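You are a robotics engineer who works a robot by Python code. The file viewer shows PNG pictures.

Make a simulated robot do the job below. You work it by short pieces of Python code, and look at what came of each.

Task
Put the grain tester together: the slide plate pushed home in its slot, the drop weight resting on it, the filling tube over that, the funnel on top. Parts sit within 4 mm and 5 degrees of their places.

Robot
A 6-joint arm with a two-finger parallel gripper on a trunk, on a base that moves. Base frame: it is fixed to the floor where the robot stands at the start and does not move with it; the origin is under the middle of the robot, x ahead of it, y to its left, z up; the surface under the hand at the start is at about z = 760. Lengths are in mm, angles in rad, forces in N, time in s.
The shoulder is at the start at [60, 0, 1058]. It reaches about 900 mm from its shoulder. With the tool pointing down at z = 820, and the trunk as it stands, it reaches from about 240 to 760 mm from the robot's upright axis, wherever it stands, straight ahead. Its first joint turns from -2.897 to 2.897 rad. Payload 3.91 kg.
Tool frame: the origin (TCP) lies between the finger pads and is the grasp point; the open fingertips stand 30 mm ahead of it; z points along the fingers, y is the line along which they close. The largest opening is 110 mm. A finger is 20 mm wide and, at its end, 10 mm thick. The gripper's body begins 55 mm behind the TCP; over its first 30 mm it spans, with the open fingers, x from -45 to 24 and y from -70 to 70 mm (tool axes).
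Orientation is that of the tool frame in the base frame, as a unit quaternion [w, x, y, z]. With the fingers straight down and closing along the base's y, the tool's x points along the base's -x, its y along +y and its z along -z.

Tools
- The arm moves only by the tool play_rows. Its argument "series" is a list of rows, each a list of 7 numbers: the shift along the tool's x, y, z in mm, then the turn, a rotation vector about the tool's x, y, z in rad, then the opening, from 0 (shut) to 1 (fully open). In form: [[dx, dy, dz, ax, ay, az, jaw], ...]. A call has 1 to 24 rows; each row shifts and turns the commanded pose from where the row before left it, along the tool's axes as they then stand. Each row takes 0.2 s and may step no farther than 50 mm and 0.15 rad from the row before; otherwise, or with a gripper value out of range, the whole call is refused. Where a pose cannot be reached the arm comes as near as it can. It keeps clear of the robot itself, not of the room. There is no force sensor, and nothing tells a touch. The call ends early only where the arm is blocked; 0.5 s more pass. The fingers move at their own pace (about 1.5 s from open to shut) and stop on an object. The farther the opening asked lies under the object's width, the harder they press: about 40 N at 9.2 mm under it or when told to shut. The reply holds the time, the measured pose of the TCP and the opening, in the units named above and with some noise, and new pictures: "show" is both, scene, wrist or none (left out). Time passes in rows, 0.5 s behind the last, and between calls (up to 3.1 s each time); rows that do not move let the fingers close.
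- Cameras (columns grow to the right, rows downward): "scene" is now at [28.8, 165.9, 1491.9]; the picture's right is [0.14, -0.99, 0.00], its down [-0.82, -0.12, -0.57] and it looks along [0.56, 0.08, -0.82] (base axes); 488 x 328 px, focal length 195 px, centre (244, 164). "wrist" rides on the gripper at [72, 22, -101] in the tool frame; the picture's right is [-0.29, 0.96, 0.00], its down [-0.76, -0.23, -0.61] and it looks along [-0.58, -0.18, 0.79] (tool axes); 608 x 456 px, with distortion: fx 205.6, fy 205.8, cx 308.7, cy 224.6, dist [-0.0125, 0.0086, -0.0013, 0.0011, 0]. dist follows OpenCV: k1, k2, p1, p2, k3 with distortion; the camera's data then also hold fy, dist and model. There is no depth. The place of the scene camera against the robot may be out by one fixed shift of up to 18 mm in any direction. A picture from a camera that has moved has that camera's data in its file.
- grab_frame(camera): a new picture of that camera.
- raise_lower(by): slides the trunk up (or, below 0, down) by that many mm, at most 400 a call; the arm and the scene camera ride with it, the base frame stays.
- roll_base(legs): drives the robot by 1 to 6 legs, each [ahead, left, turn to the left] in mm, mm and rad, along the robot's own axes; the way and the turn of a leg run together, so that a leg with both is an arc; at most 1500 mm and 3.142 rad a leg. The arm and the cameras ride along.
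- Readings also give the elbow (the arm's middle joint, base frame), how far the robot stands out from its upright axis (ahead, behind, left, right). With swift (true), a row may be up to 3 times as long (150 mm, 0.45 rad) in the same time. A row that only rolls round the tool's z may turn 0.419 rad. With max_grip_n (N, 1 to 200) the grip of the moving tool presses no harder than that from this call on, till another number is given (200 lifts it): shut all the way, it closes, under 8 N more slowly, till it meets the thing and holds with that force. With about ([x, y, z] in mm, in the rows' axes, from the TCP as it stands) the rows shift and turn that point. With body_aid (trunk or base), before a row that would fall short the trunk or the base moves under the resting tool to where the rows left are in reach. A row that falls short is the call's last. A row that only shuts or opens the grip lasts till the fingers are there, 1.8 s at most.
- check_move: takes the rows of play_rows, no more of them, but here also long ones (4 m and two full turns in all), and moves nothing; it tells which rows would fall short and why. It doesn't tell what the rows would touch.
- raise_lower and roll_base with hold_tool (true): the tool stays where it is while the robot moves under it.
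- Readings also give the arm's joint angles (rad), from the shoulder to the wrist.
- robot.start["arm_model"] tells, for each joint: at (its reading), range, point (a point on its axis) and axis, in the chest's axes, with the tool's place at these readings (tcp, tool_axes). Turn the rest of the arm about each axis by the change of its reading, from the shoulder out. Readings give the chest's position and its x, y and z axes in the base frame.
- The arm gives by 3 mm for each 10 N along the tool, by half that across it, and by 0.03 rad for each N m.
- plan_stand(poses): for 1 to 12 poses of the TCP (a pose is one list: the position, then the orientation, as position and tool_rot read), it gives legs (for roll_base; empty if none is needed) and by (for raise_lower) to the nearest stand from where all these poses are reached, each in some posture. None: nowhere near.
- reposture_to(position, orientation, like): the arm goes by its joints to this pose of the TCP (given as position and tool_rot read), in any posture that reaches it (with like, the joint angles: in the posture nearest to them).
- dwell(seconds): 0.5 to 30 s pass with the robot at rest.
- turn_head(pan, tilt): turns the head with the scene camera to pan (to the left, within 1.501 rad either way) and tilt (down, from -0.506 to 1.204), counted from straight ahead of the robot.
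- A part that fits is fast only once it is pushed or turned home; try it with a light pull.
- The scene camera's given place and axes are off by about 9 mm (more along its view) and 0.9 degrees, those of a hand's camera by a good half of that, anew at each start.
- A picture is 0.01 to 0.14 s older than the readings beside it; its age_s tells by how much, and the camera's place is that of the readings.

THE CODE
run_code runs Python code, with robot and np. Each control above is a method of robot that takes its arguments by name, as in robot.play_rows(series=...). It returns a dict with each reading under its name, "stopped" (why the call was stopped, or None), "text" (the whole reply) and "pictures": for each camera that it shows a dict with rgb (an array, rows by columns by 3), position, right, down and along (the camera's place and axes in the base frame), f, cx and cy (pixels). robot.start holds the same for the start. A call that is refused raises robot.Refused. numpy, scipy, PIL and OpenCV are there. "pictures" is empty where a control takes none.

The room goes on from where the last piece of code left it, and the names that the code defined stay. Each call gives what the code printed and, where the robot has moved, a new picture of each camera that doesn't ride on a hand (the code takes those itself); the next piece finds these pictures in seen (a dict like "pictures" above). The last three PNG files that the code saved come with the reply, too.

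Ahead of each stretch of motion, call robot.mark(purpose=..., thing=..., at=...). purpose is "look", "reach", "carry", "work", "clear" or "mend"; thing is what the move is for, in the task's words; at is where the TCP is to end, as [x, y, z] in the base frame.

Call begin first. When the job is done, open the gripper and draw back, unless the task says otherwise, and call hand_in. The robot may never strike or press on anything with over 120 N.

Request:
begin()

```text
The code runs in /workdir/runs/start0.
time_s: 0.0
position: [451.2, -114.9, 1138.8]
tool_rot: [0.0, 0.0, 1.0, 0.0]
grip_width: 110.0
joint angles: [0.286, 0.295, 0.0, 1.401, 0.0, 1.445, -0.286]
elbow: [136.0, -23.3, 1414.1]
trunk travel left (down, up): [-498.0, 92.0]
robot x, y, heading: [-2.2, -0.2, -0.005]
stands out: [498.0, 296.0, 296.0, 296.0]
chest position: [0.6, -0.8, 1058.3]
chest axes: [[1.0, 0.0, -0.0005], [0.0, 1.0, -0.0002], [0.0005, 0.0002, 1.0]]
head pan, tilt: [0.145, 0.969]
at 0 s; pictures: scene
```

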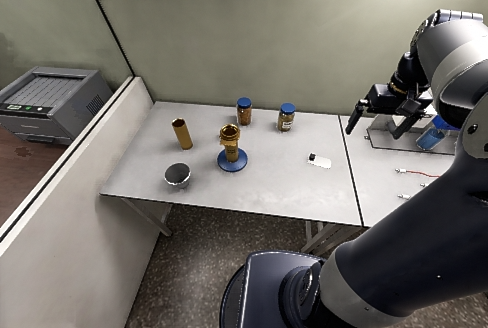

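```python
from PIL import Image
import cv2
print({k:(v if k not in('pictures',) else None) for k,v in robot.start.items()})
p=robot.start['pictures']['scene']
print({k:v for k,v in p.items() if k!='rgb'})
im=Image.fromarray(p['rgb'])
im.crop((130,80,370,220)).resize((1440,840),Image.LANCZOS).save('a.png')
w=robot.grab_frame(camera='wrist')
print(w.keys())
pw=w['pictures']['wrist']
print({k:v for k,v in pw.items() if k!='rgb'})
Image.fromarray(pw['rgb']).resize((1216,912),Image.LANCZOS).save('b.png')
```

```text
{'stopped': None, 'text': 'time_s: 0.0\nposition: [451.2, -114.9, 1138.8]\ntool_rot: [0.0, 0.0, 1.0, 0.0]\ngrip_width: 110.0\njoint angles: [0.286, 0.295, 0.0, 1.401, 0.0, 1.445, -0.286]\nelbow: [136.0, -23.3, 1414.1]\ntrunk travel left (down, up): [-498.0, 92.0]\nrobot x, y, heading: [-2.2, -0.2, -0.005]\nstands out: [498.0, 296.0, 296.0, 296.0]\nchest position: [0.6, -0.8, 1058.3]\nchest axes: [[1.0, 0.0, -0.0005], [0.0, 1.0, -0.0002], [0.0005, 0.0002, 1.0]]\nhead pan, tilt: [0.145, 0.969]', 'time_s': 0.0, 'position': [451.2, -114.9, 1138.8], 'tool_rot': [0.0, 0.0, 1.0, 0.0], 'grip_width': 110.0, 'joint angles': [0.286, 0.295, 0.0, 1.401, 0.0, 1.445, -0.286], 'elbow': [136.0, -23.3, 1414.1], 'trunk travel left (down, up)': [-498.0, 92.0], 'robot x, y, heading': [-2.2, -0.2, -0.005], 'stands out': [498.0, 296.0, 296.0, 296.0], 'chest position': [0.6, -0.8, 1058.3], 'chest axes': [[1.0, 0.0, -0.0005], [0.0, 1.0, -0.0002], [0.0005, 0.0002, 1.0]], 'head pan, tilt': [0.145, 0.969], 'pictures': None, 'arm_model': {'at': [0.28606, 0.29426, 0.0, 1.40185, 0.0, 1.44548, -0.28606], 'range': [[-2.86234, 2.86234], [-1.46608, 2.05949], [0.0, 0.0], [0.03491, 2.6529], [-2.86234, 2.86234], [-2.00713, 2.00713], [-3.00197, 3.00197]], 'point': [[59.6, -0.2, -165.4], [59.5, -0.2, 0.2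], [89.8, -9.2, 104.7], [133.0, -22.0, 357.3], [231.8, -51.0, 314.1], [449.3, -115.0, 285.6], [449.3, -115.0, 215.6]], 'axis': [[0.0005, 0.0002, -1.0], [0.2821, 0.9594, 0.0004], [0.0, 0.0, 0.0], [0.2821, 0.9594, 0.0004], [0.9519, -0.2799, -0.1246], [0.2821, 0.9594, 0.0003], [0.0005, 0.0002, -1.0]], 'slides': [False, False, False, False, False, False, False], 'tcp': [449.4, -115.0, 80.6], 'tool_axes': [[-1.0, 0.0, -0.0005], [0.0, 1.0, 0.0002], [0.0005, 0.0002, -1.0]]}}
{'position': array([  28.8,  165.9, 1491.9]), 'right': array([ 1.437e-01, -9.896e-01,  2.000e-04]), 'down': array([-0.8157, -0.1186, -0.5662]), 'along': array([ 0.5603,  0.0812, -0.8243]), 'f': 194.6, 'cx': 244.0, 'cy': 164.0, 'age_s': 0.034}
dict_keys(['stopped', 'text', 'taken', 'pictures'])
{'position': array([ 378.6,  -92. , 1238.4]), 'right': array([ 0.2887,  0.9574, -0.0017]), 'down': array([ 0.7612, -0.2284,  0.607 ]), 'along': array([ 0.5807, -0.1766, -0.7947]), 'f': 205.6, 'cx': 308.7, 'cy': 224.6, 'fy': 205.8, 'dist': array([-0.0125,  0.0086, -0.0013,  0.0011,  0.    ]), 'model': 'radial', 'age_s': 0.026}
at 0 s; pictures: a.png, b.png
```

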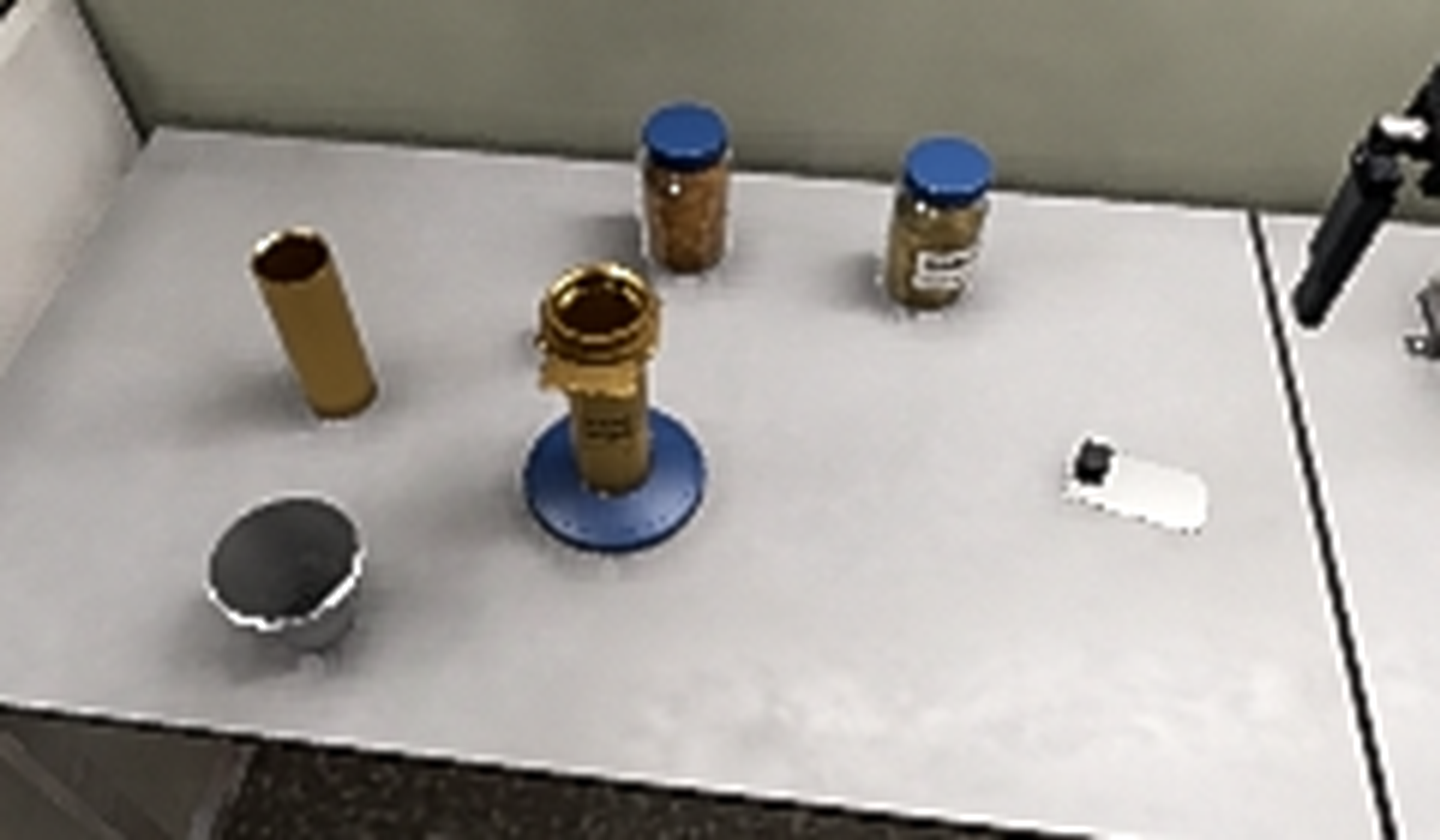

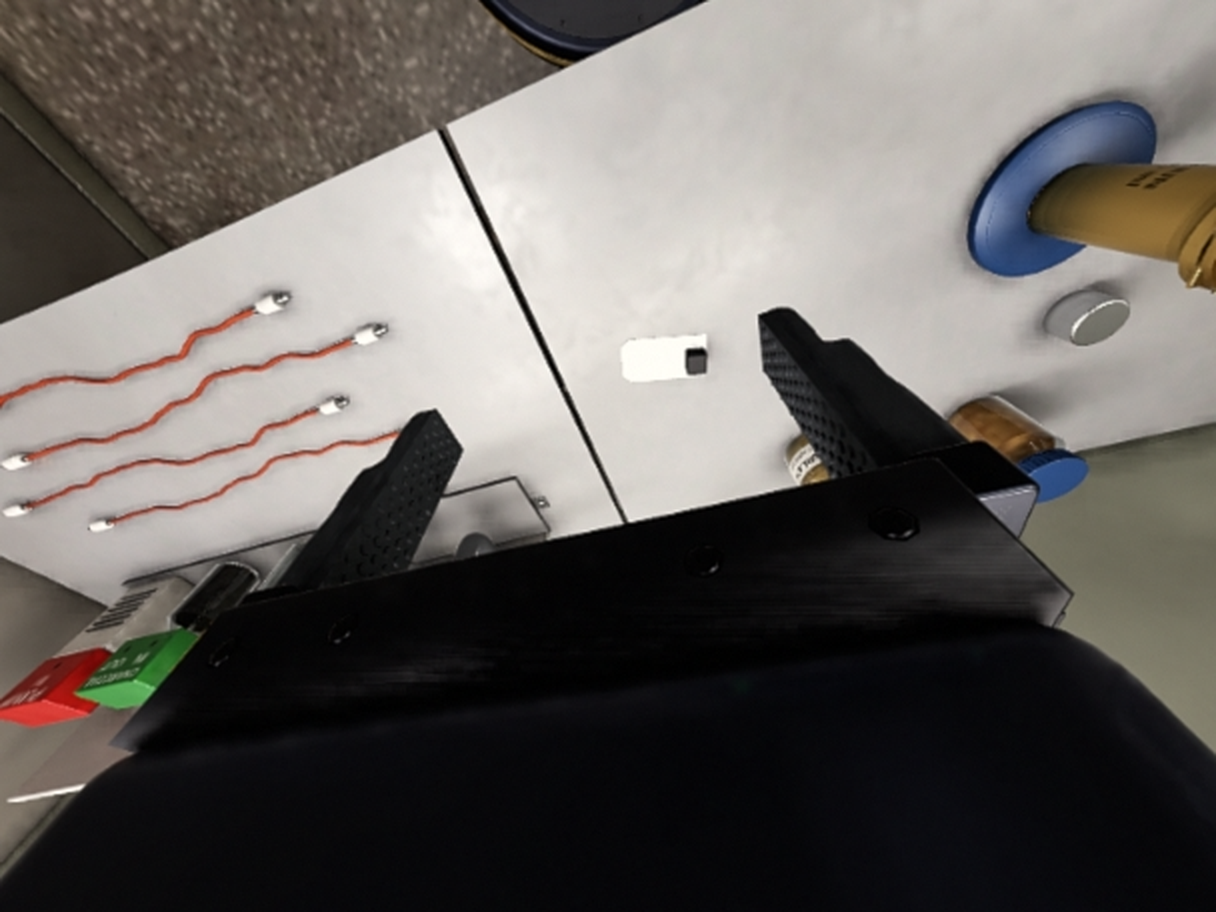

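```python
from scipy.spatial.transform import Rotation as Rot
np.set_printoptions(precision=2,suppress=True,linewidth=150)
def camR(p): return np.array([p['right'],p['down'],p['along']]).T
def KD(p):
    K=np.array([[p['f'],0,p['cx']],[0,p.get('fy',p['f']),p['cy']],[0,0,1.]])
    return K,np.array(p.get('dist',np.zeros(5)),float)
def ray(p,u,v):
    K,D=KD(p)
    x,y=cv2.undistortPoints(np.array([[[u,v]]],float),K,D)[0,0]
    d=camR(p)@np.array([x,y,1.]); return d/np.linalg.norm(d)
def hit(p,u,v,z):
    d=ray(p,u,v); o=np.array(p['position']); return o+d*(z-o[2])/d[2]
def proj(p,X):
    X=np.atleast_2d(np.array(X,float)); K,D=KD(p)
    c=(X-np.array(p['position']))@camR(p)
    return cv2.projectPoints(c,np.zeros(3),np.zeros(3),K,D)[0][:,0]
def tri(obs):
    A=np.zeros((3,3));b=np.zeros(3)
    for p,u,v in obs:
        d=ray(p,u,v);M=np.eye(3)-np.outer(d,d);A+=M;b+=M@p['position']
    X=np.linalg.solve(A,b)
    return X,[proj(p,X)[0]-(u,v) for p,u,v in obs]
def avg(cam,n=6):
    ps=[robot.grab_frame(camera=cam)['pictures'][cam] for i in range(n)]
    q=dict(ps[-1]); q['rgb']=np.mean([a['rgb'].astype(float) for a in ps],0).round().astype(np.uint8)
    for k in('position','right','down','along'): q[k]=np.mean([a[k] for a in ps],0)
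    return q
def zoom(p,box,s,fn,pts=None,gam=1.0):
    x0,y0,x1,y1=box
    a=p['rgb'][y0:y1,x0:x1]
    if gam!=1: a=(255*(a/255.)**gam).astype(np.uint8)
    a=cv2.resize(np.ascontiguousarray(a),None,fx=s,fy=s,interpolation=cv2.INTER_CUBIC)
    st=10 if (x1-x0)<200 else 20 if (x1-x0)<400 else 50
    for x in range((x0//st+1)*st,x1,st):
        X=int((x-x0+.5)*s); cv2.line(a,(X,0),(X,8),(255,0,0),1); cv2.putText(a,str(x),(X-12,20),0,.4,(255,0,0),1)
    for y in range((y0//st+1)*st,y1,st):
        Y=int((y-y0+.5)*s); cv2.line(a,(0,Y),(8,Y),(255,0,0),1); cv2.putText(a,str(y),(10,Y+4),0,.4,(255,0,0),1)
    if pts is not None:
        for q in pts:
            if np.all(np.abs(q)<5000): cv2.circle(a,(int(round((q[0]-x0+.5)*s)),int(round((q[1]-y0+.5)*s))),1,(0,255,0),-1)
    Image.fromarray(a).save(fn)
S0=avg('scene'); W0=avg('wrist')
zoom(S0,(155,105,265,200),11,'a.png')
zoom(W0,(470,30,608,260),5,'b.png')
zoom(W0,(295,150,375,210),12,'c.png')
print('plate knob',tri([(S0,312,157),(W0,348,180)]))
print('base',tri([(S0,232.5,159.5),(W0,530,93)]))
for n,u,v in[('base',232.5,160),('tube',187,146),('funnel',180,184),('plate',320,161),('jar',244.5,121),('jar2',284,127)]: print(n,hit(S0,u,v,760))
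print(hit(W0,537,158,760),hit(W0,332,179,760))
```

```text
plate knob (array([613.51, -66.94, 765.24]), [array([-0.62, -1.13]), array([-1.8 , -1.65])])
base (array([534.78, 292.77, 777.13]), [array([-0.18, -0.59]), array([-1.05, -1.11])])
base [540.86 293.89 760.  ]
tube [591.63 528.09 760.  ]
funnel [384.74 493.03 760.  ]
plate [ 593.32 -106.45  760.  ]
jar [804.37 275.67 760.  ]
jar2 [789.63  64.11 760.  ]
[694.94 369.48 760.  ] [ 607.58 -101.06  760.  ]
at 0 s; pictures: a.png, b.png, c.png
```

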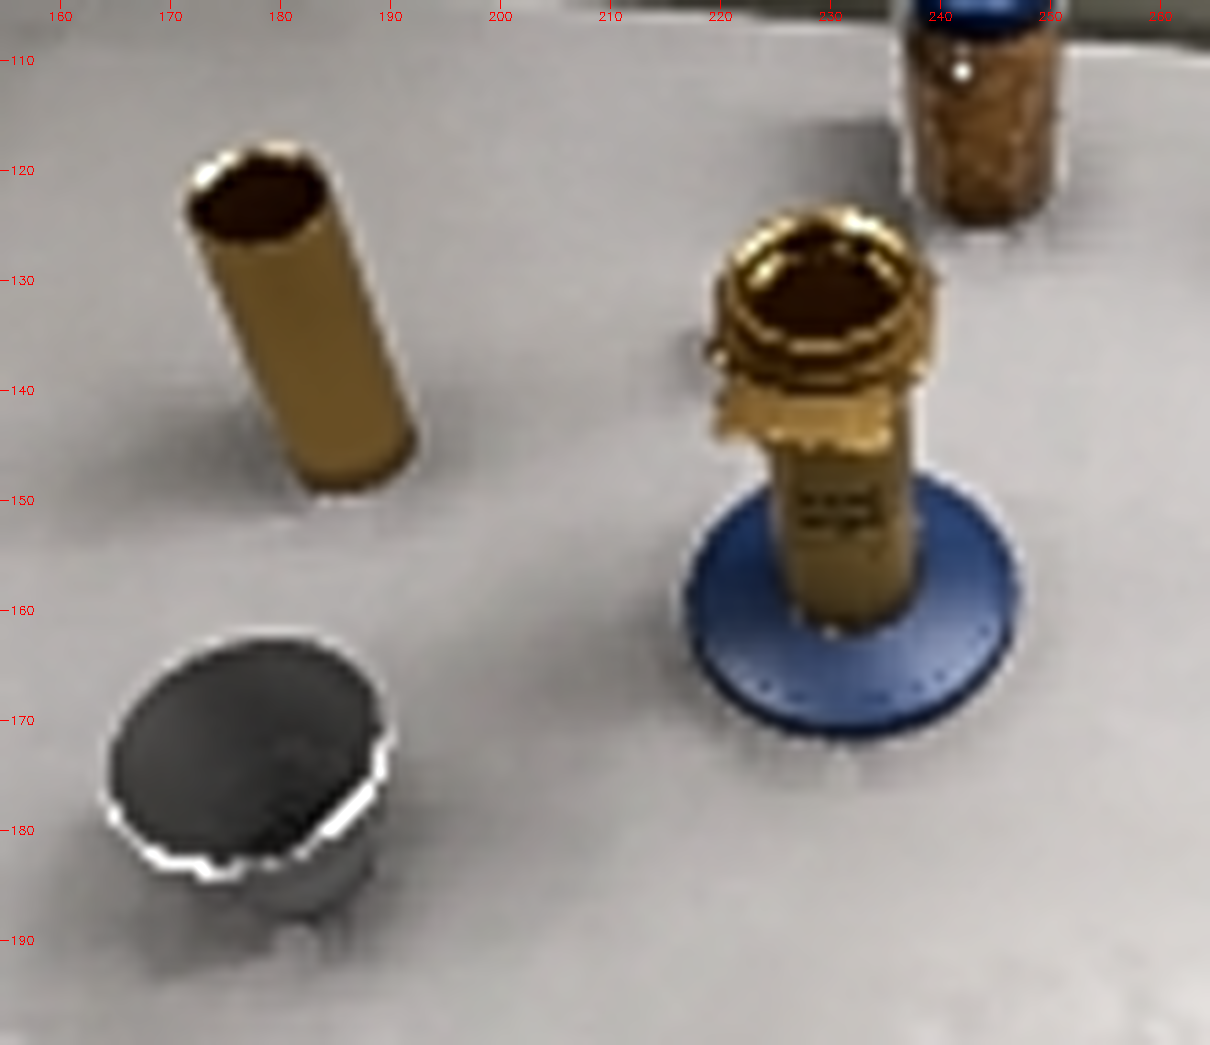

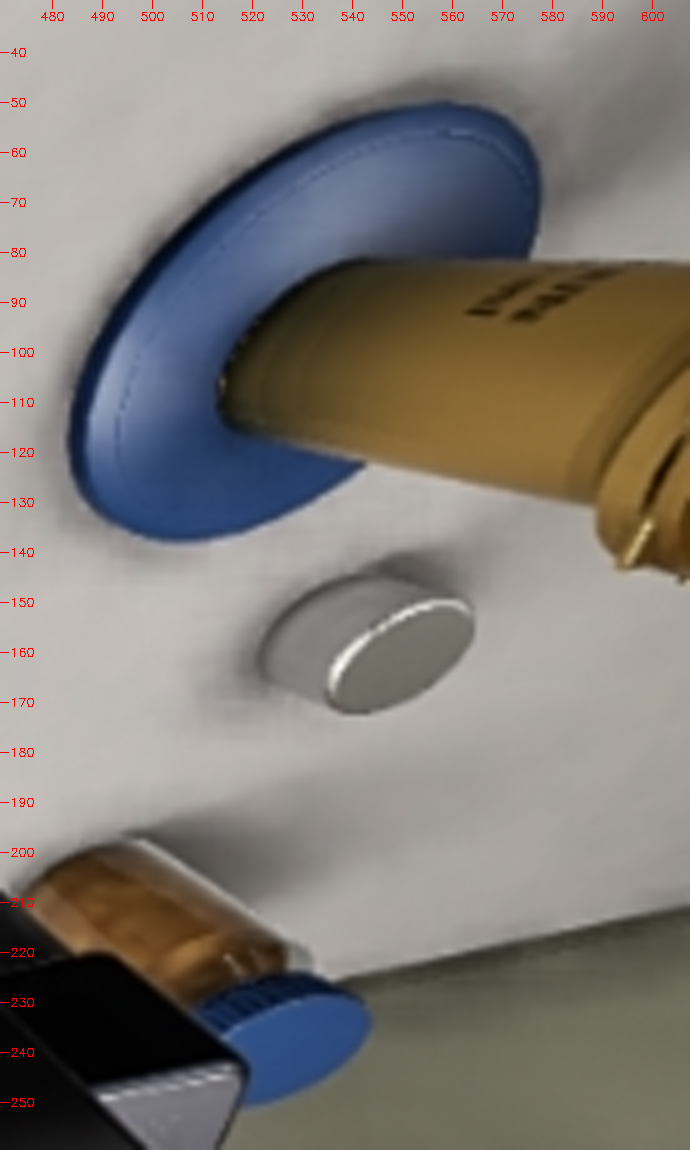

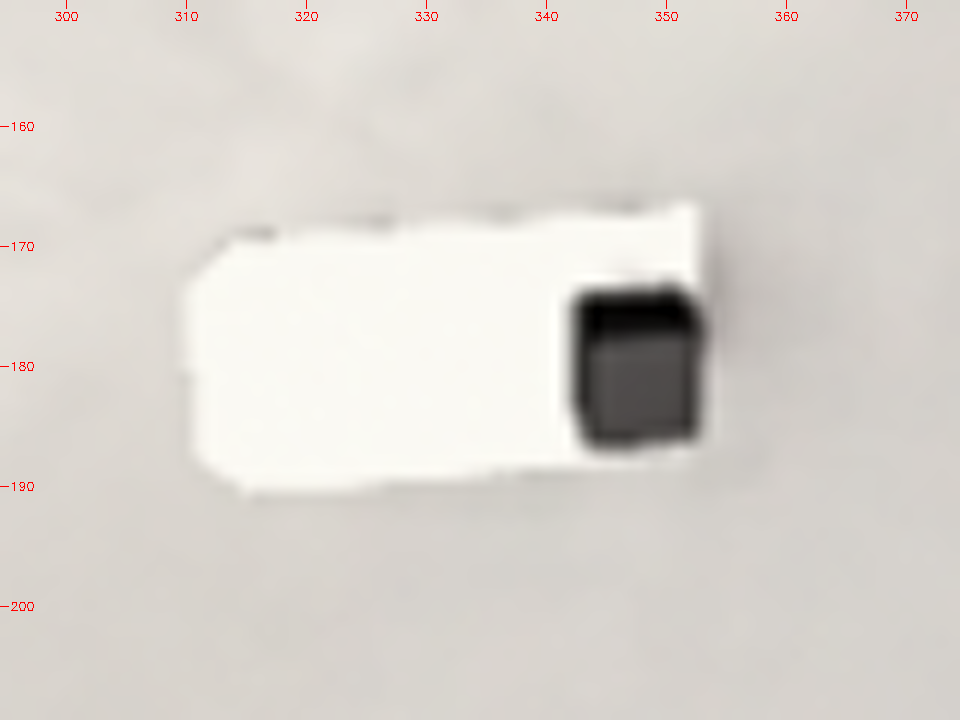

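```python
def atxy(p,u,v,xy):
    d=ray(p,u,v);o=np.array(p['position']); t=(np.array(xy)-o[:2])@d[:2]/(d[:2]@d[:2]); return o+t*d
print('measure top',atxy(S0,229.5,130.3,(535,293)))
print('tube top',atxy(S0,178,122,hit(S0,186.5,145,760)[:2]),hit(S0,186.5,145,760))
print('funnel top',atxy(S0,177,173,hit(S0,182,182.5,760)[:2]),hit(S0,182,182.5,760))
for z in (925,):
    print('ledge',hit(S0,219.8,144.3,z),hit(S0,235.5,145.6,z))
P=[hit(W0,u,v,762) for u,v in[(352.7,166.5),(314,169.3),(310,173.5),(311,187.5),(315,190.3),(352.5,187.8)]]
print(np.array(P))
d=(P[1]+P[4]-P[0]-P[5]); print('plate dir',np.degrees(np.arctan2(d[1],d[0])))
print('knob',[hit(W0,u,v,z) for u,v,z in[(342.3,173.7,762),(351.5,173.3,762),(343.8,177.8,785),(353,177.5,785),(352.7,186.3,785),(344,187,785)]])
print('table edge',[hit(S0,u,v,760) for u,v in[(101,195),(230,210),(360,226),(156,101),(338,115)]])
print('legs',[hit(S0,u,v,0) for u,v in[(167,235),(305,250)]])
print('weight',hit(W0,536,156,760),atxy(W0,549.7,160.8,hit(W0,536,156,760)[:2]))
def Rdown(yaw):  # yaw: direction the hand camera faces (tool -x) in the base frame
    return Rot.from_euler('z',yaw).as_matrix()@np.diag([-1.,1,-1])
def quat(R):
    q=Rot.from_matrix(R).as_quat(); return [q[3],q[0],q[1],q[2]]
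def Rq(q): return Rot.from_quat([q[1],q[2],q[3],q[0]]).as_matrix()
poses=[[440,290,970]+quat(Rdown(0)),[695,370,795]+quat(Rdown(0)),[592,528,910]+quat(Rdown(0)),[385,493,840]+quat(Rdown(0)),[540,293,1240]+quat(Rdown(0))]
print(robot.plan_stand(poses=poses)['text'])
zoom(S0,(90,180,380,328),4,'a.png',gam=0.6)
```

```text
measure top [534.65 294.38 960.12]
tube top [597.72 531.96 910.93] [597.4  532.46 760.  ]
funnel top [393.22 486.67 836.73] [392.98 486.94 760.  ]
ledge [490.75 325.75 925.  ] [493.01 265.66 925.  ]
[[ 589.42  -46.32  762.  ]
 [ 569.41 -137.08  762.  ]
 [ 576.92 -149.4   762.  ]
 [ 614.   -157.74  762.  ]
 [ 624.66 -150.09  762.  ]
 [ 645.47  -56.1   762.  ]]
plate dir -102.45763276415362
knob [array([600.24, -73.73, 762.  ]), array([605.71, -51.96, 762.  ]), array([600.66, -73.2 , 785.  ]), array([606.17, -52.26, 785.  ]), array([628.72, -56.7 , 785.  ]), array([624.49, -77.28, 785.  ])]
table edge [array([288.67, 797.66, 760.  ]), array([301.61, 260.89, 760.  ]), array([ 310.08, -232.25,  760.  ]), array([895.76, 813.33, 760.  ]), array([ 925.49, -228.12,  760.  ])]
legs [array([326.66, 787.43,   0.  ]), array([ 368.79, -224.85,    0.  ])]
weight [688.86 365.61 760.  ] [688.44 365.89 792.92]
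legs: [[150.0, 150.0, 0.0]]
by: 0.0
at 0 s; pictures: scene, a.png
```

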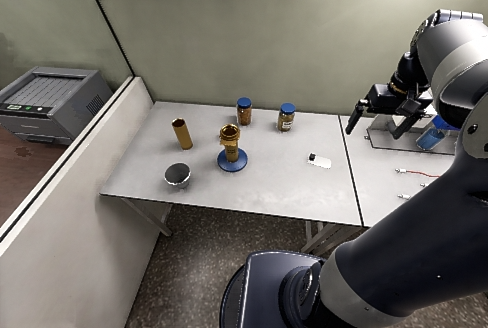

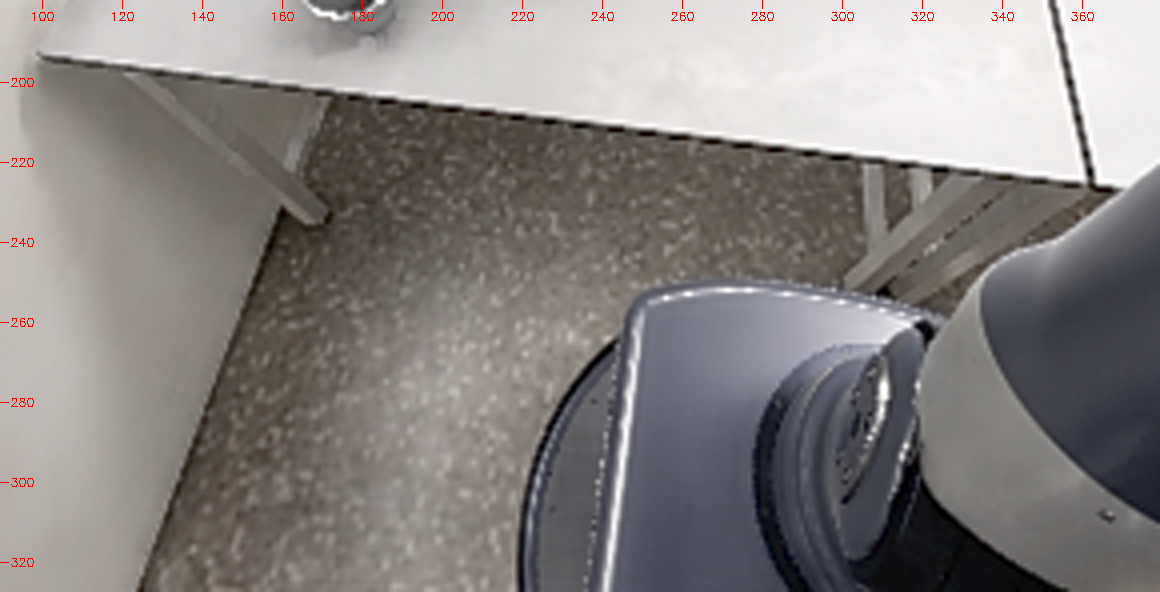

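```python
from scipy.spatial.transform import Slerp
from scipy.interpolate import CubicSpline, PchipInterpolator
CMD={'p':np.array(robot.start['position'],float),'R':Rq(robot.start['tool_rot']),'j':1.0}
LAST={}
def mkrows(path,jaws):
    rows=[];p,R=CMD['p'],CMD['R']
    for (p2,R2),j in zip(path,jaws):
        rows.append([float(x) for x in list(R.T@(p2-p))+list(Rot.from_matrix(R.T@R2).as_rotvec())+[j]])
        p,R=p2,R2
    return rows
def plan(p,R=None,j=None,via=(),step=40,rstep=0.13,n=None,blend=40,rspan=(0,1),jspan=(0,1)):
    p=np.array(p,float); R=CMD['R'] if R is None else R; j=CMD['j'] if j is None else j
    pts=[CMD['p']]+[np.array(v,float) for v in via]+[p]
    dense=[pts[0]]
    for i in range(1,len(pts)-1):
        a,b,c=pts[i-1],pts[i],pts[i+1]
        la,lc=np.linalg.norm(a-b),np.linalg.norm(c-b)
        ra=min(blend,la*(0.5 if i>1 else 0.8)); rc=min(blend,lc*(0.5 if i<len(pts)-2 else 0.8))
        A=b+(a-b)*ra/la; C=b+(c-b)*rc/lc
        for t in np.linspace(0,1,15): dense.append((1-t)**2*A+2*t*(1-t)*b+t*t*C)
    dense.append(pts[-1]); dense=np.array(dense)
    s=np.r_[0,np.cumsum(np.linalg.norm(np.diff(dense,axis=0),axis=1)+1e-9)]
    rv=Rot.from_matrix(CMD['R'].T@R).as_rotvec()
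    def prof(n):
        t=(np.arange(n)+.5)/n; k=min(0.5,2.5/n)
        v=np.minimum(1,np.minimum(t/k,(1-t)/k)); return np.cumsum(v)/v.sum()
    if n is None:
        n=1
        while True:
            f=prof(n); df=np.diff(np.r_[0,f]).max()
            if df*s[-1]<=step and df*np.linalg.norm(rv)/(rspan[1]-rspan[0])<=rstep: break
            n+=1
    f=prof(n)
    path=[(np.array([np.interp(x*s[-1],s,dense[:,k]) for k in range(3)]),CMD['R']@Rot.from_rotvec(rv*np.clip((x-rspan[0])/(rspan[1]-rspan[0]),0,1)).as_matrix()) for x in f]
    jaws=[CMD['j']+(j-CMD['j'])*np.clip((x-jspan[0])/(jspan[1]-jspan[0]),0,1) for x in f]
    return path,jaws
def play(path,jaws,**kw):
    global LAST
    for i in range(0,len(path),24):
        rows=mkrows(path[i:i+24],jaws[i:i+24])
        r=robot.play_rows(series=rows,**kw); LAST=r
        if r['stopped']:
            print('STOPPED',r['text']); CMD.update(p=np.array(r['position'],float),R=Rq(r['tool_rot']),j=jaws[i:i+24][-1]); return r
        CMD.update(p=path[i:i+24][-1][0],R=path[i:i+24][-1][1],j=jaws[i:i+24][-1])
    print('t',r['time_s'],'rows',len(path),'pos',r['position'],'err',np.array(r['position'])-CMD['p'],'roterr(mrad)',1000*Rot.from_matrix(Rq(r['tool_rot'])@CMD['R'].T).as_rotvec(),'grip',r['grip_width'],'q',r['joint angles'])
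    return r
def go(p,R=None,j=None,kw={},**k):
    return play(*plan(p,R,j,**k),**kw)
def chk(p,R=None,j=None,**k):
    path,jaws=plan(p,R,j,**k); print(len(path),robot.check_move(series=mkrows(path,jaws)[:24])['text'])
yp=np.radians(-102.5)
chk([615,-65,880],Rdown(yp),0.5,step=45,rstep=0.145)
robot.mark(purpose='reach',thing='slide plate',at=[615,-65,795])
r=go([615,-65,880],Rdown(yp),0.5,step=45,rstep=0.145)
W1=avg('wrist')
print({k:v for k,v in W1.items() if k!='rgb'})
zoom(W1,(0,0,608,456),2,'a.png')
```

```text
15 every row is in reach
t 4.1 rows 15 pos [613.8, -63.7, 879.8] err [-1.2  1.3 -0.2] roterr(mrad) [ 1.56  1.25 -1.59] grip 55.1 q [0.117, 0.979, 0.0, 1.14, 0.002, 1.025, 1.672]
{'position': array([651.2,   1.2, 981.7]), 'right': array([ 0.87, -0.49, -0.  ]), 'down': array([-0.39, -0.69,  0.61]), 'along': array([-0.3 , -0.53, -0.79]), 'f': 205.6, 'cx': 308.7, 'cy': 224.6, 'fy': 205.8, 'dist': array([-0.01,  0.01, -0.  ,  0.  ,  0.  ]), 'model': 'radial', 'age_s': 0.018}
at 4 s; pictures: scene, a.png
```

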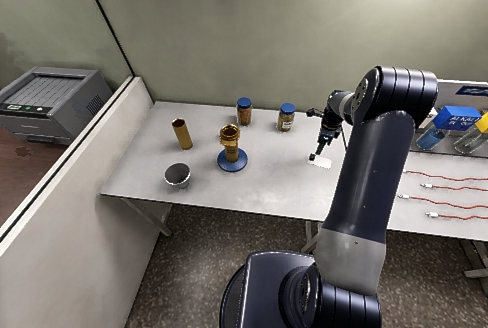

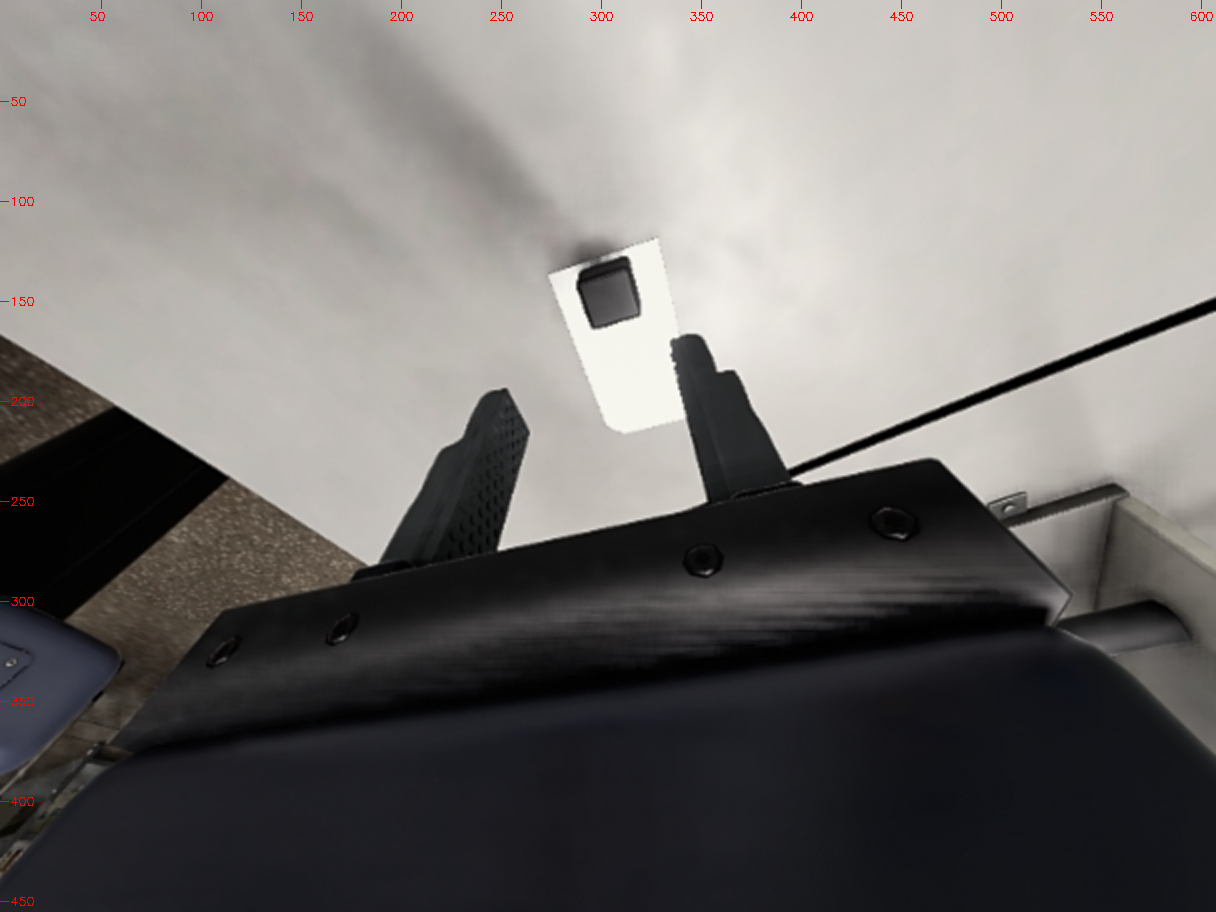

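```python
def toolpose(p):
    # tool pose implied by the wrist camera's data
    Rt=camR(p)@RC.T; return np.array(p['position'])-Rt@TC,Rt
Rt0=Rq(robot.start['tool_rot'])
RC=Rt0.T@camR(W0); TC=Rt0.T@(W0['position']-np.array(robot.start['position']))
print(RC,TC)
print(Rq(r['tool_rot']).T@camR(W1),Rq(r['tool_rot']).T@(W1['position']-np.array(r['position'])))
print(r['text'])
def tipP(w): return np.array([[x,s*(w/2+t),30] for s in(-1,1) for t in (0,10) for x in(10,-10)])
def tp(p,X):
    o,R=toolpose(p); return proj(p,o+np.array(X)@R.T)
zoom(W1,(220,105,380,230),8,'a.png',pts=tp(W1,tipP(55.1)),gam=0.55)
zoom(W0,(180,185,250,255),12,'b.png',pts=tp(W0,tipP(110)),gam=0.55)
zoom(W0,(365,140,435,210),12,'c.png',pts=tp(W0,tipP(110)),gam=0.55)
print(tp(W1,tipP(55.1)),tp(W0,tipP(110)))
```

```text
[[-0.29 -0.76 -0.58]
 [ 0.96 -0.23 -0.18]
 [ 0.   -0.61  0.79]] [ 72.6  22.9 -99.6]
[[-0.29 -0.76 -0.58]
 [ 0.96 -0.23 -0.18]
 [ 0.   -0.61  0.79]] [  71.62   22.19 -101.85]
time_s: 4.1
position: [613.8, -63.7, 879.8]
tool_rot: [-0.001, 0.78, 0.625, 0.0]
grip_width: 55.1
joint angles: [0.117, 0.979, 0.0, 1.14, 0.002, 1.025, 1.672]
elbow: [343.8, -34.2, 1287.2]
joints allow a turn about the tool's z of: [1.222, -4.538]
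trunk travel left (down, up): [-498.0, 92.0]
robot x, y, heading: [-2.2, -0.2, -0.005]
stands out: [674.0, 296.0, 296.0, 296.0]
chest position: [1.2, 0.0, 1057.5]
chest axes: [[1.0, 0.0, -0.0011], [0.0, 1.0, -0.0003], [0.0011, 0.0003, 1.0]]
head pan, tilt: [0.145, 0.969]
[[267.11 197.52]
 [277.54 219.07]
 [254.52 200.97]
 [265.73 222.04]
 [342.46 176.88]
 [347.75 201.45]
 [357.29 172.83]
 [361.49 198.  ]] [[233.29 206.82]
 [245.77 227.06]
 [221.53 210.04]
 [234.68 229.84]
 [384.08 165.54]
 [386.22 191.82]
 [399.98 161.2 ]
 [400.86 188.14]]
at 4 s; pictures: a.png, b.png, c.png
```

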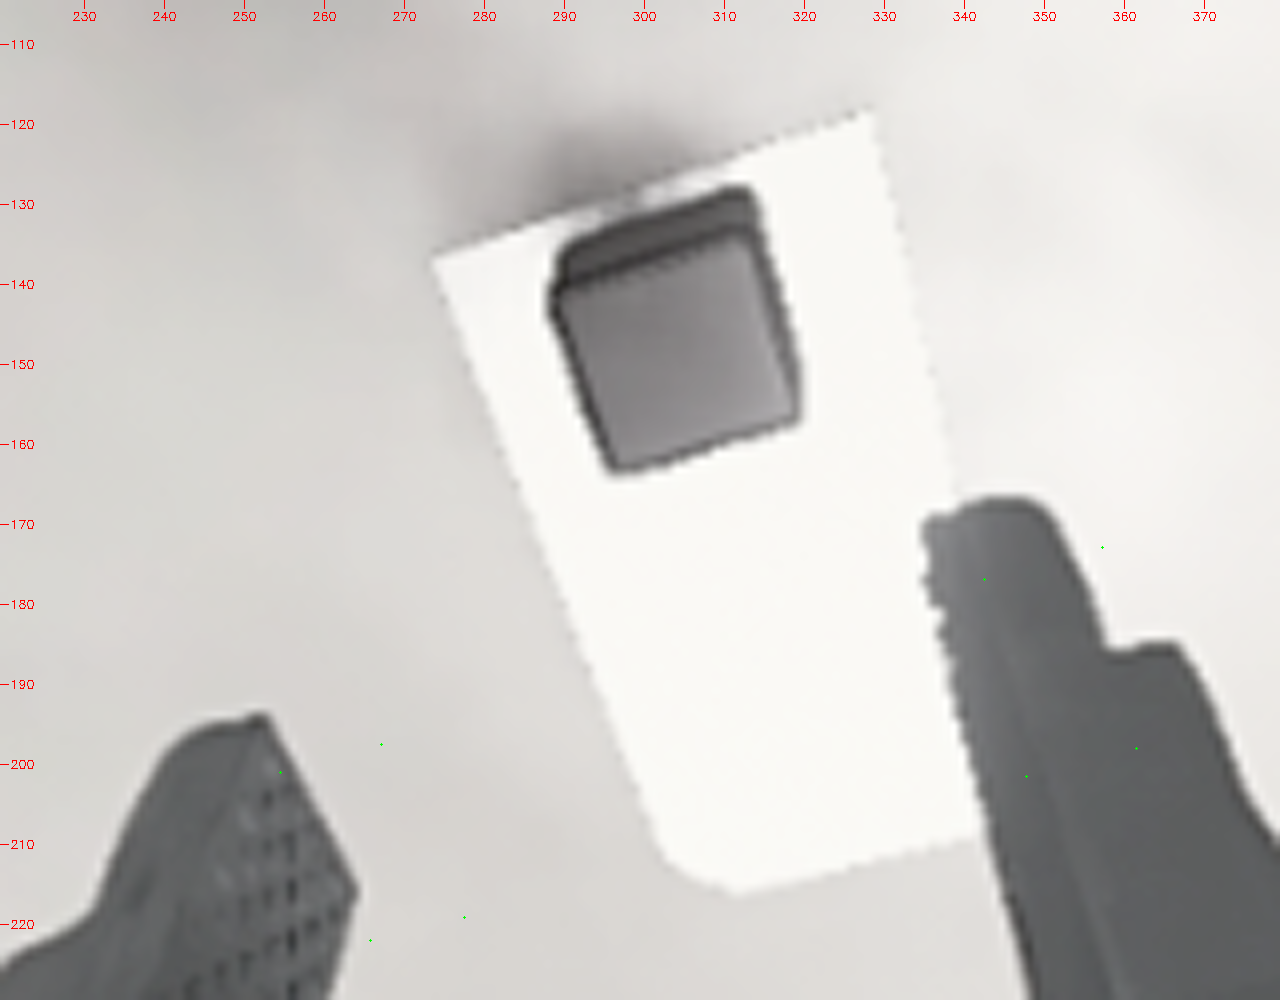

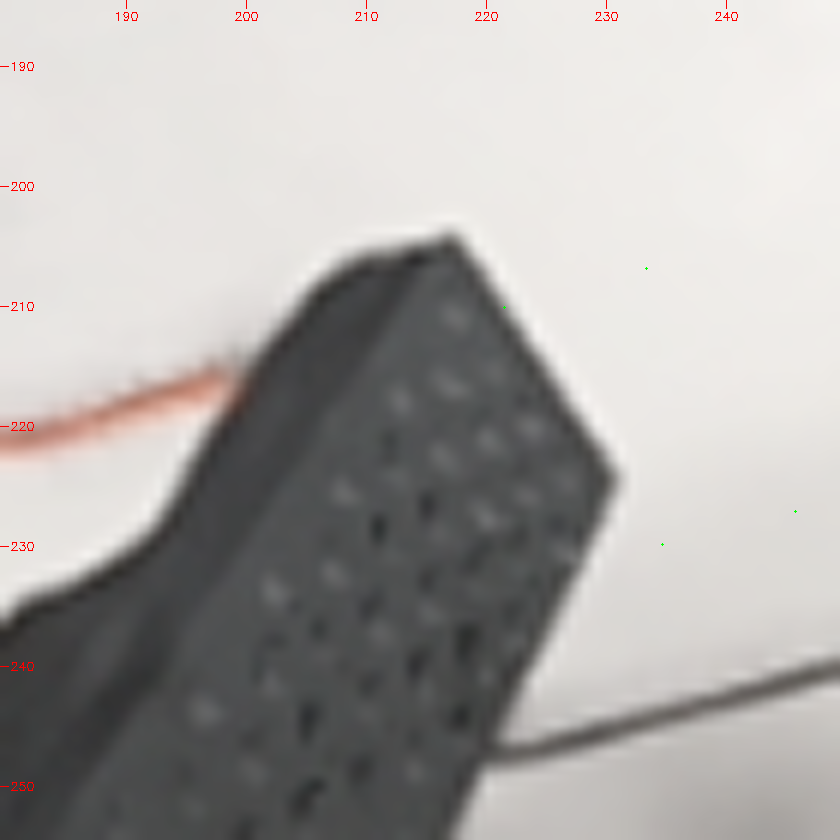

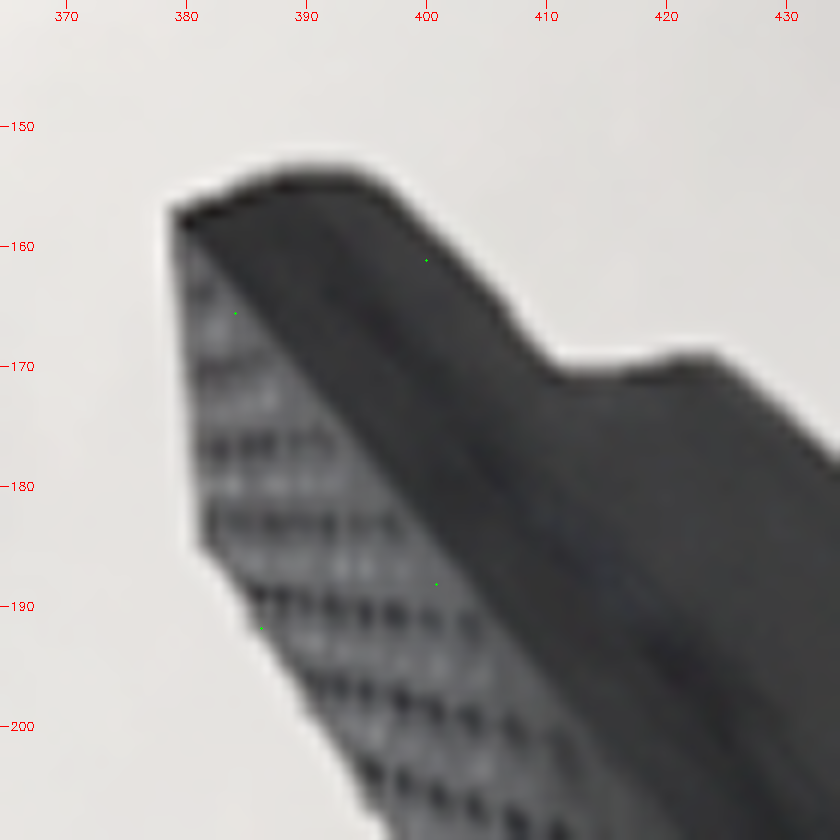

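```python
zoom(W0,(235,225,295,275),14,'a.png',gam=0.8)
zoom(W1,(480,225,580,285),12,'b.png',gam=0.8)
zoom(W1,(170,180,290,295),9,'c.png',gam=0.45)
TC=np.array([72.,22,-101])
print(toolpose(W0)[0],toolpose(W1)[0])
print(robot.grab_frame(camera='wrist')['text'])
```

```text
[ 450.59 -114.01 1137.4 ] [613.91 -64.21 880.72]
taken
at 4 s; pictures: a.png, b.png, c.png
```

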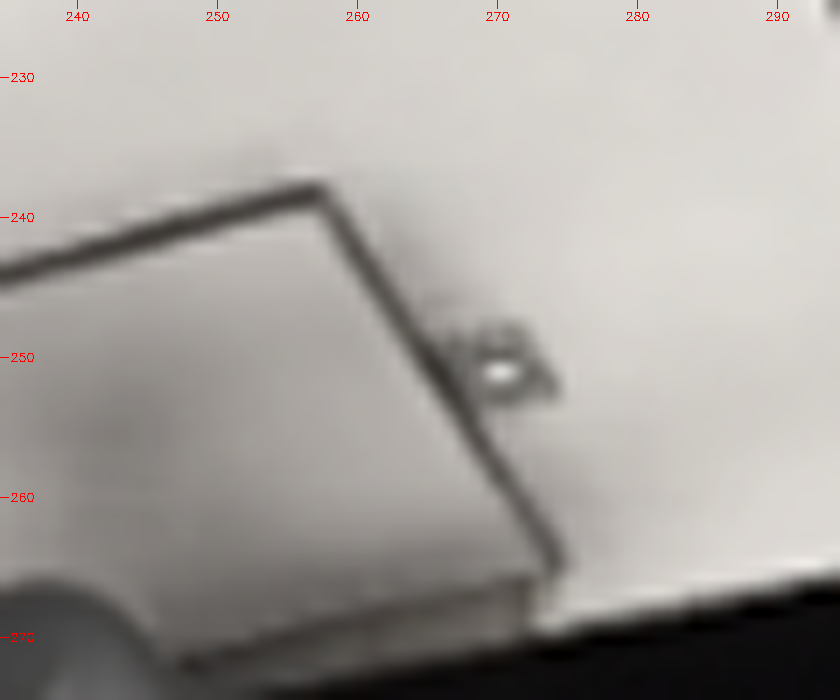

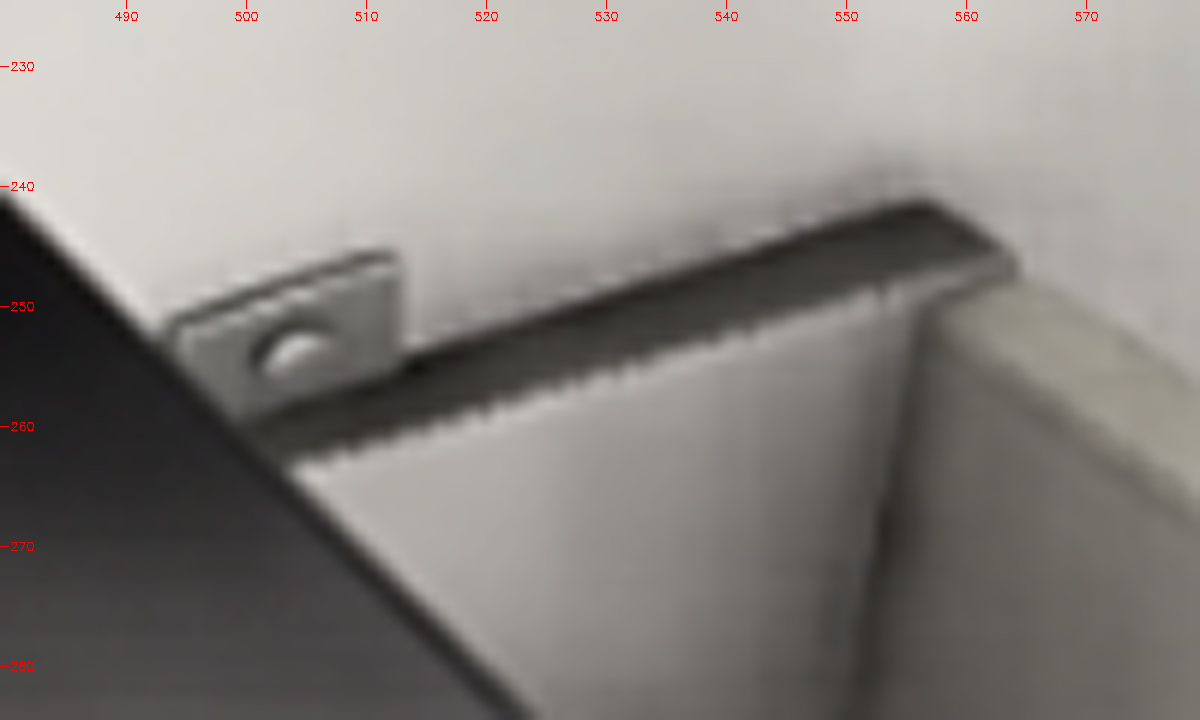

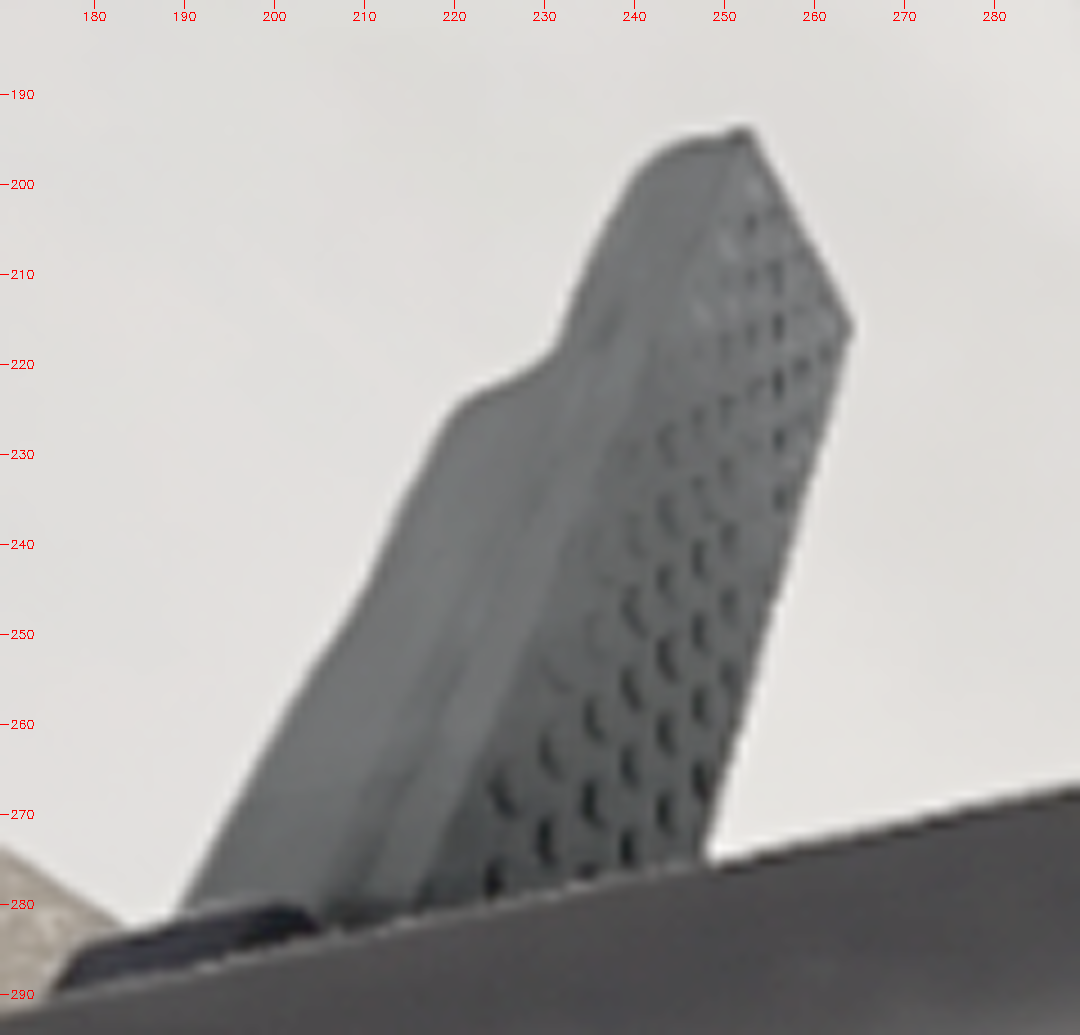

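```python
from scipy.optimize import least_squares
RC=np.array([[-0.2887,-0.7612,-0.5807],[0.9574,-0.2284,-0.1766],[0.0017,-0.607,0.7947]])
RC=(Rt0.T@camR(W0)+Rq(r['tool_rot']).T@camR(W1))/2
U,_,Vt=np.linalg.svd(RC);RC=U@Vt
def mkcam(p,pos,R):
    q=dict(p); q['position']=pos; q['right'],q['down'],q['along']=R.T; return q
def fix(p,c,e=np.zeros(6)):
    o,R=toolpose(p); o=o+e[:3]; R=Rot.from_rotvec(e[3:]).as_matrix()@R
    return mkcam(p,o+R@(TC+c[:3]),R@Rot.from_rotvec(c[3:]).as_matrix()@RC)
def toolcam(c): return mkcam(W0,TC+c[:3],Rot.from_rotvec(c[3:]).as_matrix()@RC)
FO=[(110,-1,1,217.3,204.0),(110,-1,-1,231.0,224.6),(110,1,1,378.8,156.8),(110,1,-1,381.3,185.0),(55.1,-1,1,252.7,193.6),(55.1,-1,-1,264.3,216.0),(55.1,1,1,335.0,169.0)]
V={'W0':W0,'W1':W1}
OBS={'A':[('W0',352.9,166.2),('W1',273.2,136.7)],'B':[('W0',352.5,187.8),('W1',328.7,118.3)],'C':[('W0',314,169.3),('W1',302.5,211.5)],'D':[('W0',310,173.5),('W1',311.5,216.3)],
     'screw':[('W0',270.3,251),('W1',504.3,254)],'tab':[('W0',274.3,252.8),('W1',512.6,245.8)],'corner':[('W0',274.8,264.8),('W1',564.3,246.8)],'knob':[('W0',348.3,182),('W1',304,148.5)]}
def edgepts(p,p0,p1,n=12,hw=4,mode='edge'):
    g=p['rgb'].astype(np.float32).mean(2); p0=np.array(p0,float);p1=np.array(p1,float)
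    d=(p1-p0)/np.linalg.norm(p1-p0); nn=np.array([-d[1],d[0]]); out=[]
    from scipy.ndimage import map_coordinates
    s=np.arange(-hw,hw+.01,.1)
    for t in np.linspace(0,1,n):
        c=p0+(p1-p0)*t
        pr=np.mean([map_coordinates(g,[(c+k*d)[1]+s*nn[1],(c+k*d)[0]+s*nn[0]],order=1) for k in(-1,0,1)],0)
        w=np.abs(np.gradient(pr))**3 if mode=='edge' else (pr.max()-pr)**3
        out.append(c+nn*(w@s)/w.sum())
    return np.array(out)
LIN={'edge':[('W0',edgepts(W0,(10,157),(345,4))),('W1',edgepts(W1,(4,169),(175,276)))],'seam':[('W0',edgepts(W0,(223,68),(311,256),mode='dark')),('W1',edgepts(W1,(402,233),(603,152),mode='dark',hw=6))]}
def solve(verbose=True):
    names=list(OBS); vs=list(V)
    X0=np.concatenate([tri([(V[v],u,w) for v,u,w in OBS[n]])[0] for n in names])
    def unpack(x): return x[:6],x[6:9],x[9],x[10:14].reshape(2,2),x[14:14+6*len(vs)].reshape(-1,6),x[14+6*len(vs):].reshape(-1,3)
    def res(x,parts=False):
        c,f,zt,L,E,X=unpack(x); out={}
        out['prior']=np.r_[c[:3]/5,c[3:]/0.009,f/[0.5,0.5,1.0],(zt-760)/5,(E/[.5,.5,.5,.001,.001,.001]).ravel()]
        tc=toolcam(c)
        out['fing']=np.concatenate([(proj(tc,[sx*(10+f[0]),s*(w/2+f[2]),30+f[1]])[0]-(u,v))/0.5 for w,s,sx,u,v in FO])
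        cams={v:fix(V[v],c,e) for v,e in zip(vs,E)}
        for n,Xn in zip(names,X): out[n]=np.concatenate([(proj(cams[v],Xn)[0]-(u,w))/0.6 for v,u,w in OBS[n]])
        out['flat']=np.array([(X[names.index(n)][2]-zt-2)/1. for n in 'ABCD'])
        for k,(n,ax) in enumerate((('edge',0),('seam',1))):
            o=[]
            for v,pts in LIN[n]:
                for u,w in pts:
                    h=hit(cams[v],u,w,zt); o.append((h[ax]-L[k,0]-L[k,1]*h[1-ax])/(np.linalg.norm(h-cams[v]['position'])/205*1.5))
            out[n]=np.array(o)
        return out if parts else np.concatenate(list(out.values()))
    x0=np.r_[np.zeros(9),760,305,0,-230,0,np.zeros(6*len(vs)),X0]
    s=least_squares(res,x0,x_scale='jac',loss='soft_l1')
    c,f,zt,L,E,X=unpack(s.x); sd=np.sqrt(np.diag(np.linalg.inv(s.jac.T@s.jac)))
    if verbose:
        print('c',c[:3],c[3:]*1000,'sd',sd[:3],sd[3:6]*1000,'f',f,'zt',zt,sd[9],L)
        for k,v in res(s.x,True).items(): print(k,np.round(v,1))
        for n,Xn in zip(names,X): print(n,Xn)
    return c,zt,dict(zip(names,X)),dict(zip(vs,E))
CAL,ZT,XP,EE=solve()
```

```text
c [-7.43  5.22  7.11] [-6.71 -7.44  3.31] sd [0.98 0.48 1.3 ] [2.23 4.11 2.9 ] f [-0.21 -0.03  1.1 ] zt 761.1135633734972 2.0664727011969894 [[ 329.42   -0.03]
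 [-244.06    0.02]]
prior [-1.5  1.   1.4 -0.7 -0.8  0.4 -0.4 -0.1  1.1  0.2  0.1  0.1  0.2 -0.  -0.2 -0.  -0.1 -0.1 -0.2  0.1  0.   0. ]
fing [-0.3 -0.6  0.7  0.2  0.1  0.2  0.5 -0.3 -0.6 -0.3  0.2 -0.2 -0.5  1.2]
A [ 0.3  0.5 -0.2  0.1]
B [-1.  -0.  -0.1 -0.2]
C [ 0.3  0.3 -0.1  0.2]
D [ 0.3 -0.3  0.2  0.1]
screw [ 0.   0.2 -0.1 -0. ]
tab [-0.  -0.5  0.1  0. ]
corner [ 0.2  2.7 -0.2 -0.1]
knob [ 0.2 -0.2  0.1  0.1]
flat [-0.3  0.2 -0.3 -0. ]
edge [ 0.   0.   0.   0.1  0.1  0.1  0.1  0.2  0.2  0.1  0.1  0.   0.3  0.3  0.2  0.2 -0.  -0.1 -0.1 -0.2 -0.2 -0.3 -0.4 -0.5]
seam [-0.1 -0.1 -0.   0.   0.1  0.1  0.   0.1  0.1  0.1 -0.  -0.   0.1 -0.   0.  -0.1  0.  -0.1 -0.  -0.1 -0.   0.   0.   0. ]
A [598.34 -38.36 762.84]
B [652.83 -50.47 763.29]
C [ 578.28 -128.42  762.86]
D [ 584.68 -140.28  763.07]
screw [ 795.24 -335.41  767.23]
tab [ 807.63 -327.52  763.88]
corner [ 857.4  -344.54  776.36]
knob [622.63 -57.34 784.91]
at 4 s; pictures: none, as the robot has not moved
```

```python
CMD['p']=(toolpose(W1)[0]+np.array(r['position']))/2
robot.mark(purpose='reach',thing='slide plate',at=[622.6,-57.3,797])
r=go([622.6,-57.3,797],Rdown(yp),0.40,via=[[622.6,-57.3,835]],step=25)
W2=avg('wrist'); F2=fix(W2,CAL)
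print(toolpose(W2)[0])
zoom(W2,(200,110,420,310),5,'a.png',pts=proj(F2,[XP[k] for k in('A','B','C','D','knob')]),gam=0.7)
```

```text
t 5.7 rows 6 pos [621.4, -58.4, 796.6] err [-1.2 -1.1 -0.4] roterr(mrad) [ 0.31  2.81 -1.59] grip 43.9 q [0.103, 1.147, 0.0, 1.094, 0.002, 0.902, 1.684]
[620.49 -57.85 797.04]
at 6 s; pictures: scene, a.png
```

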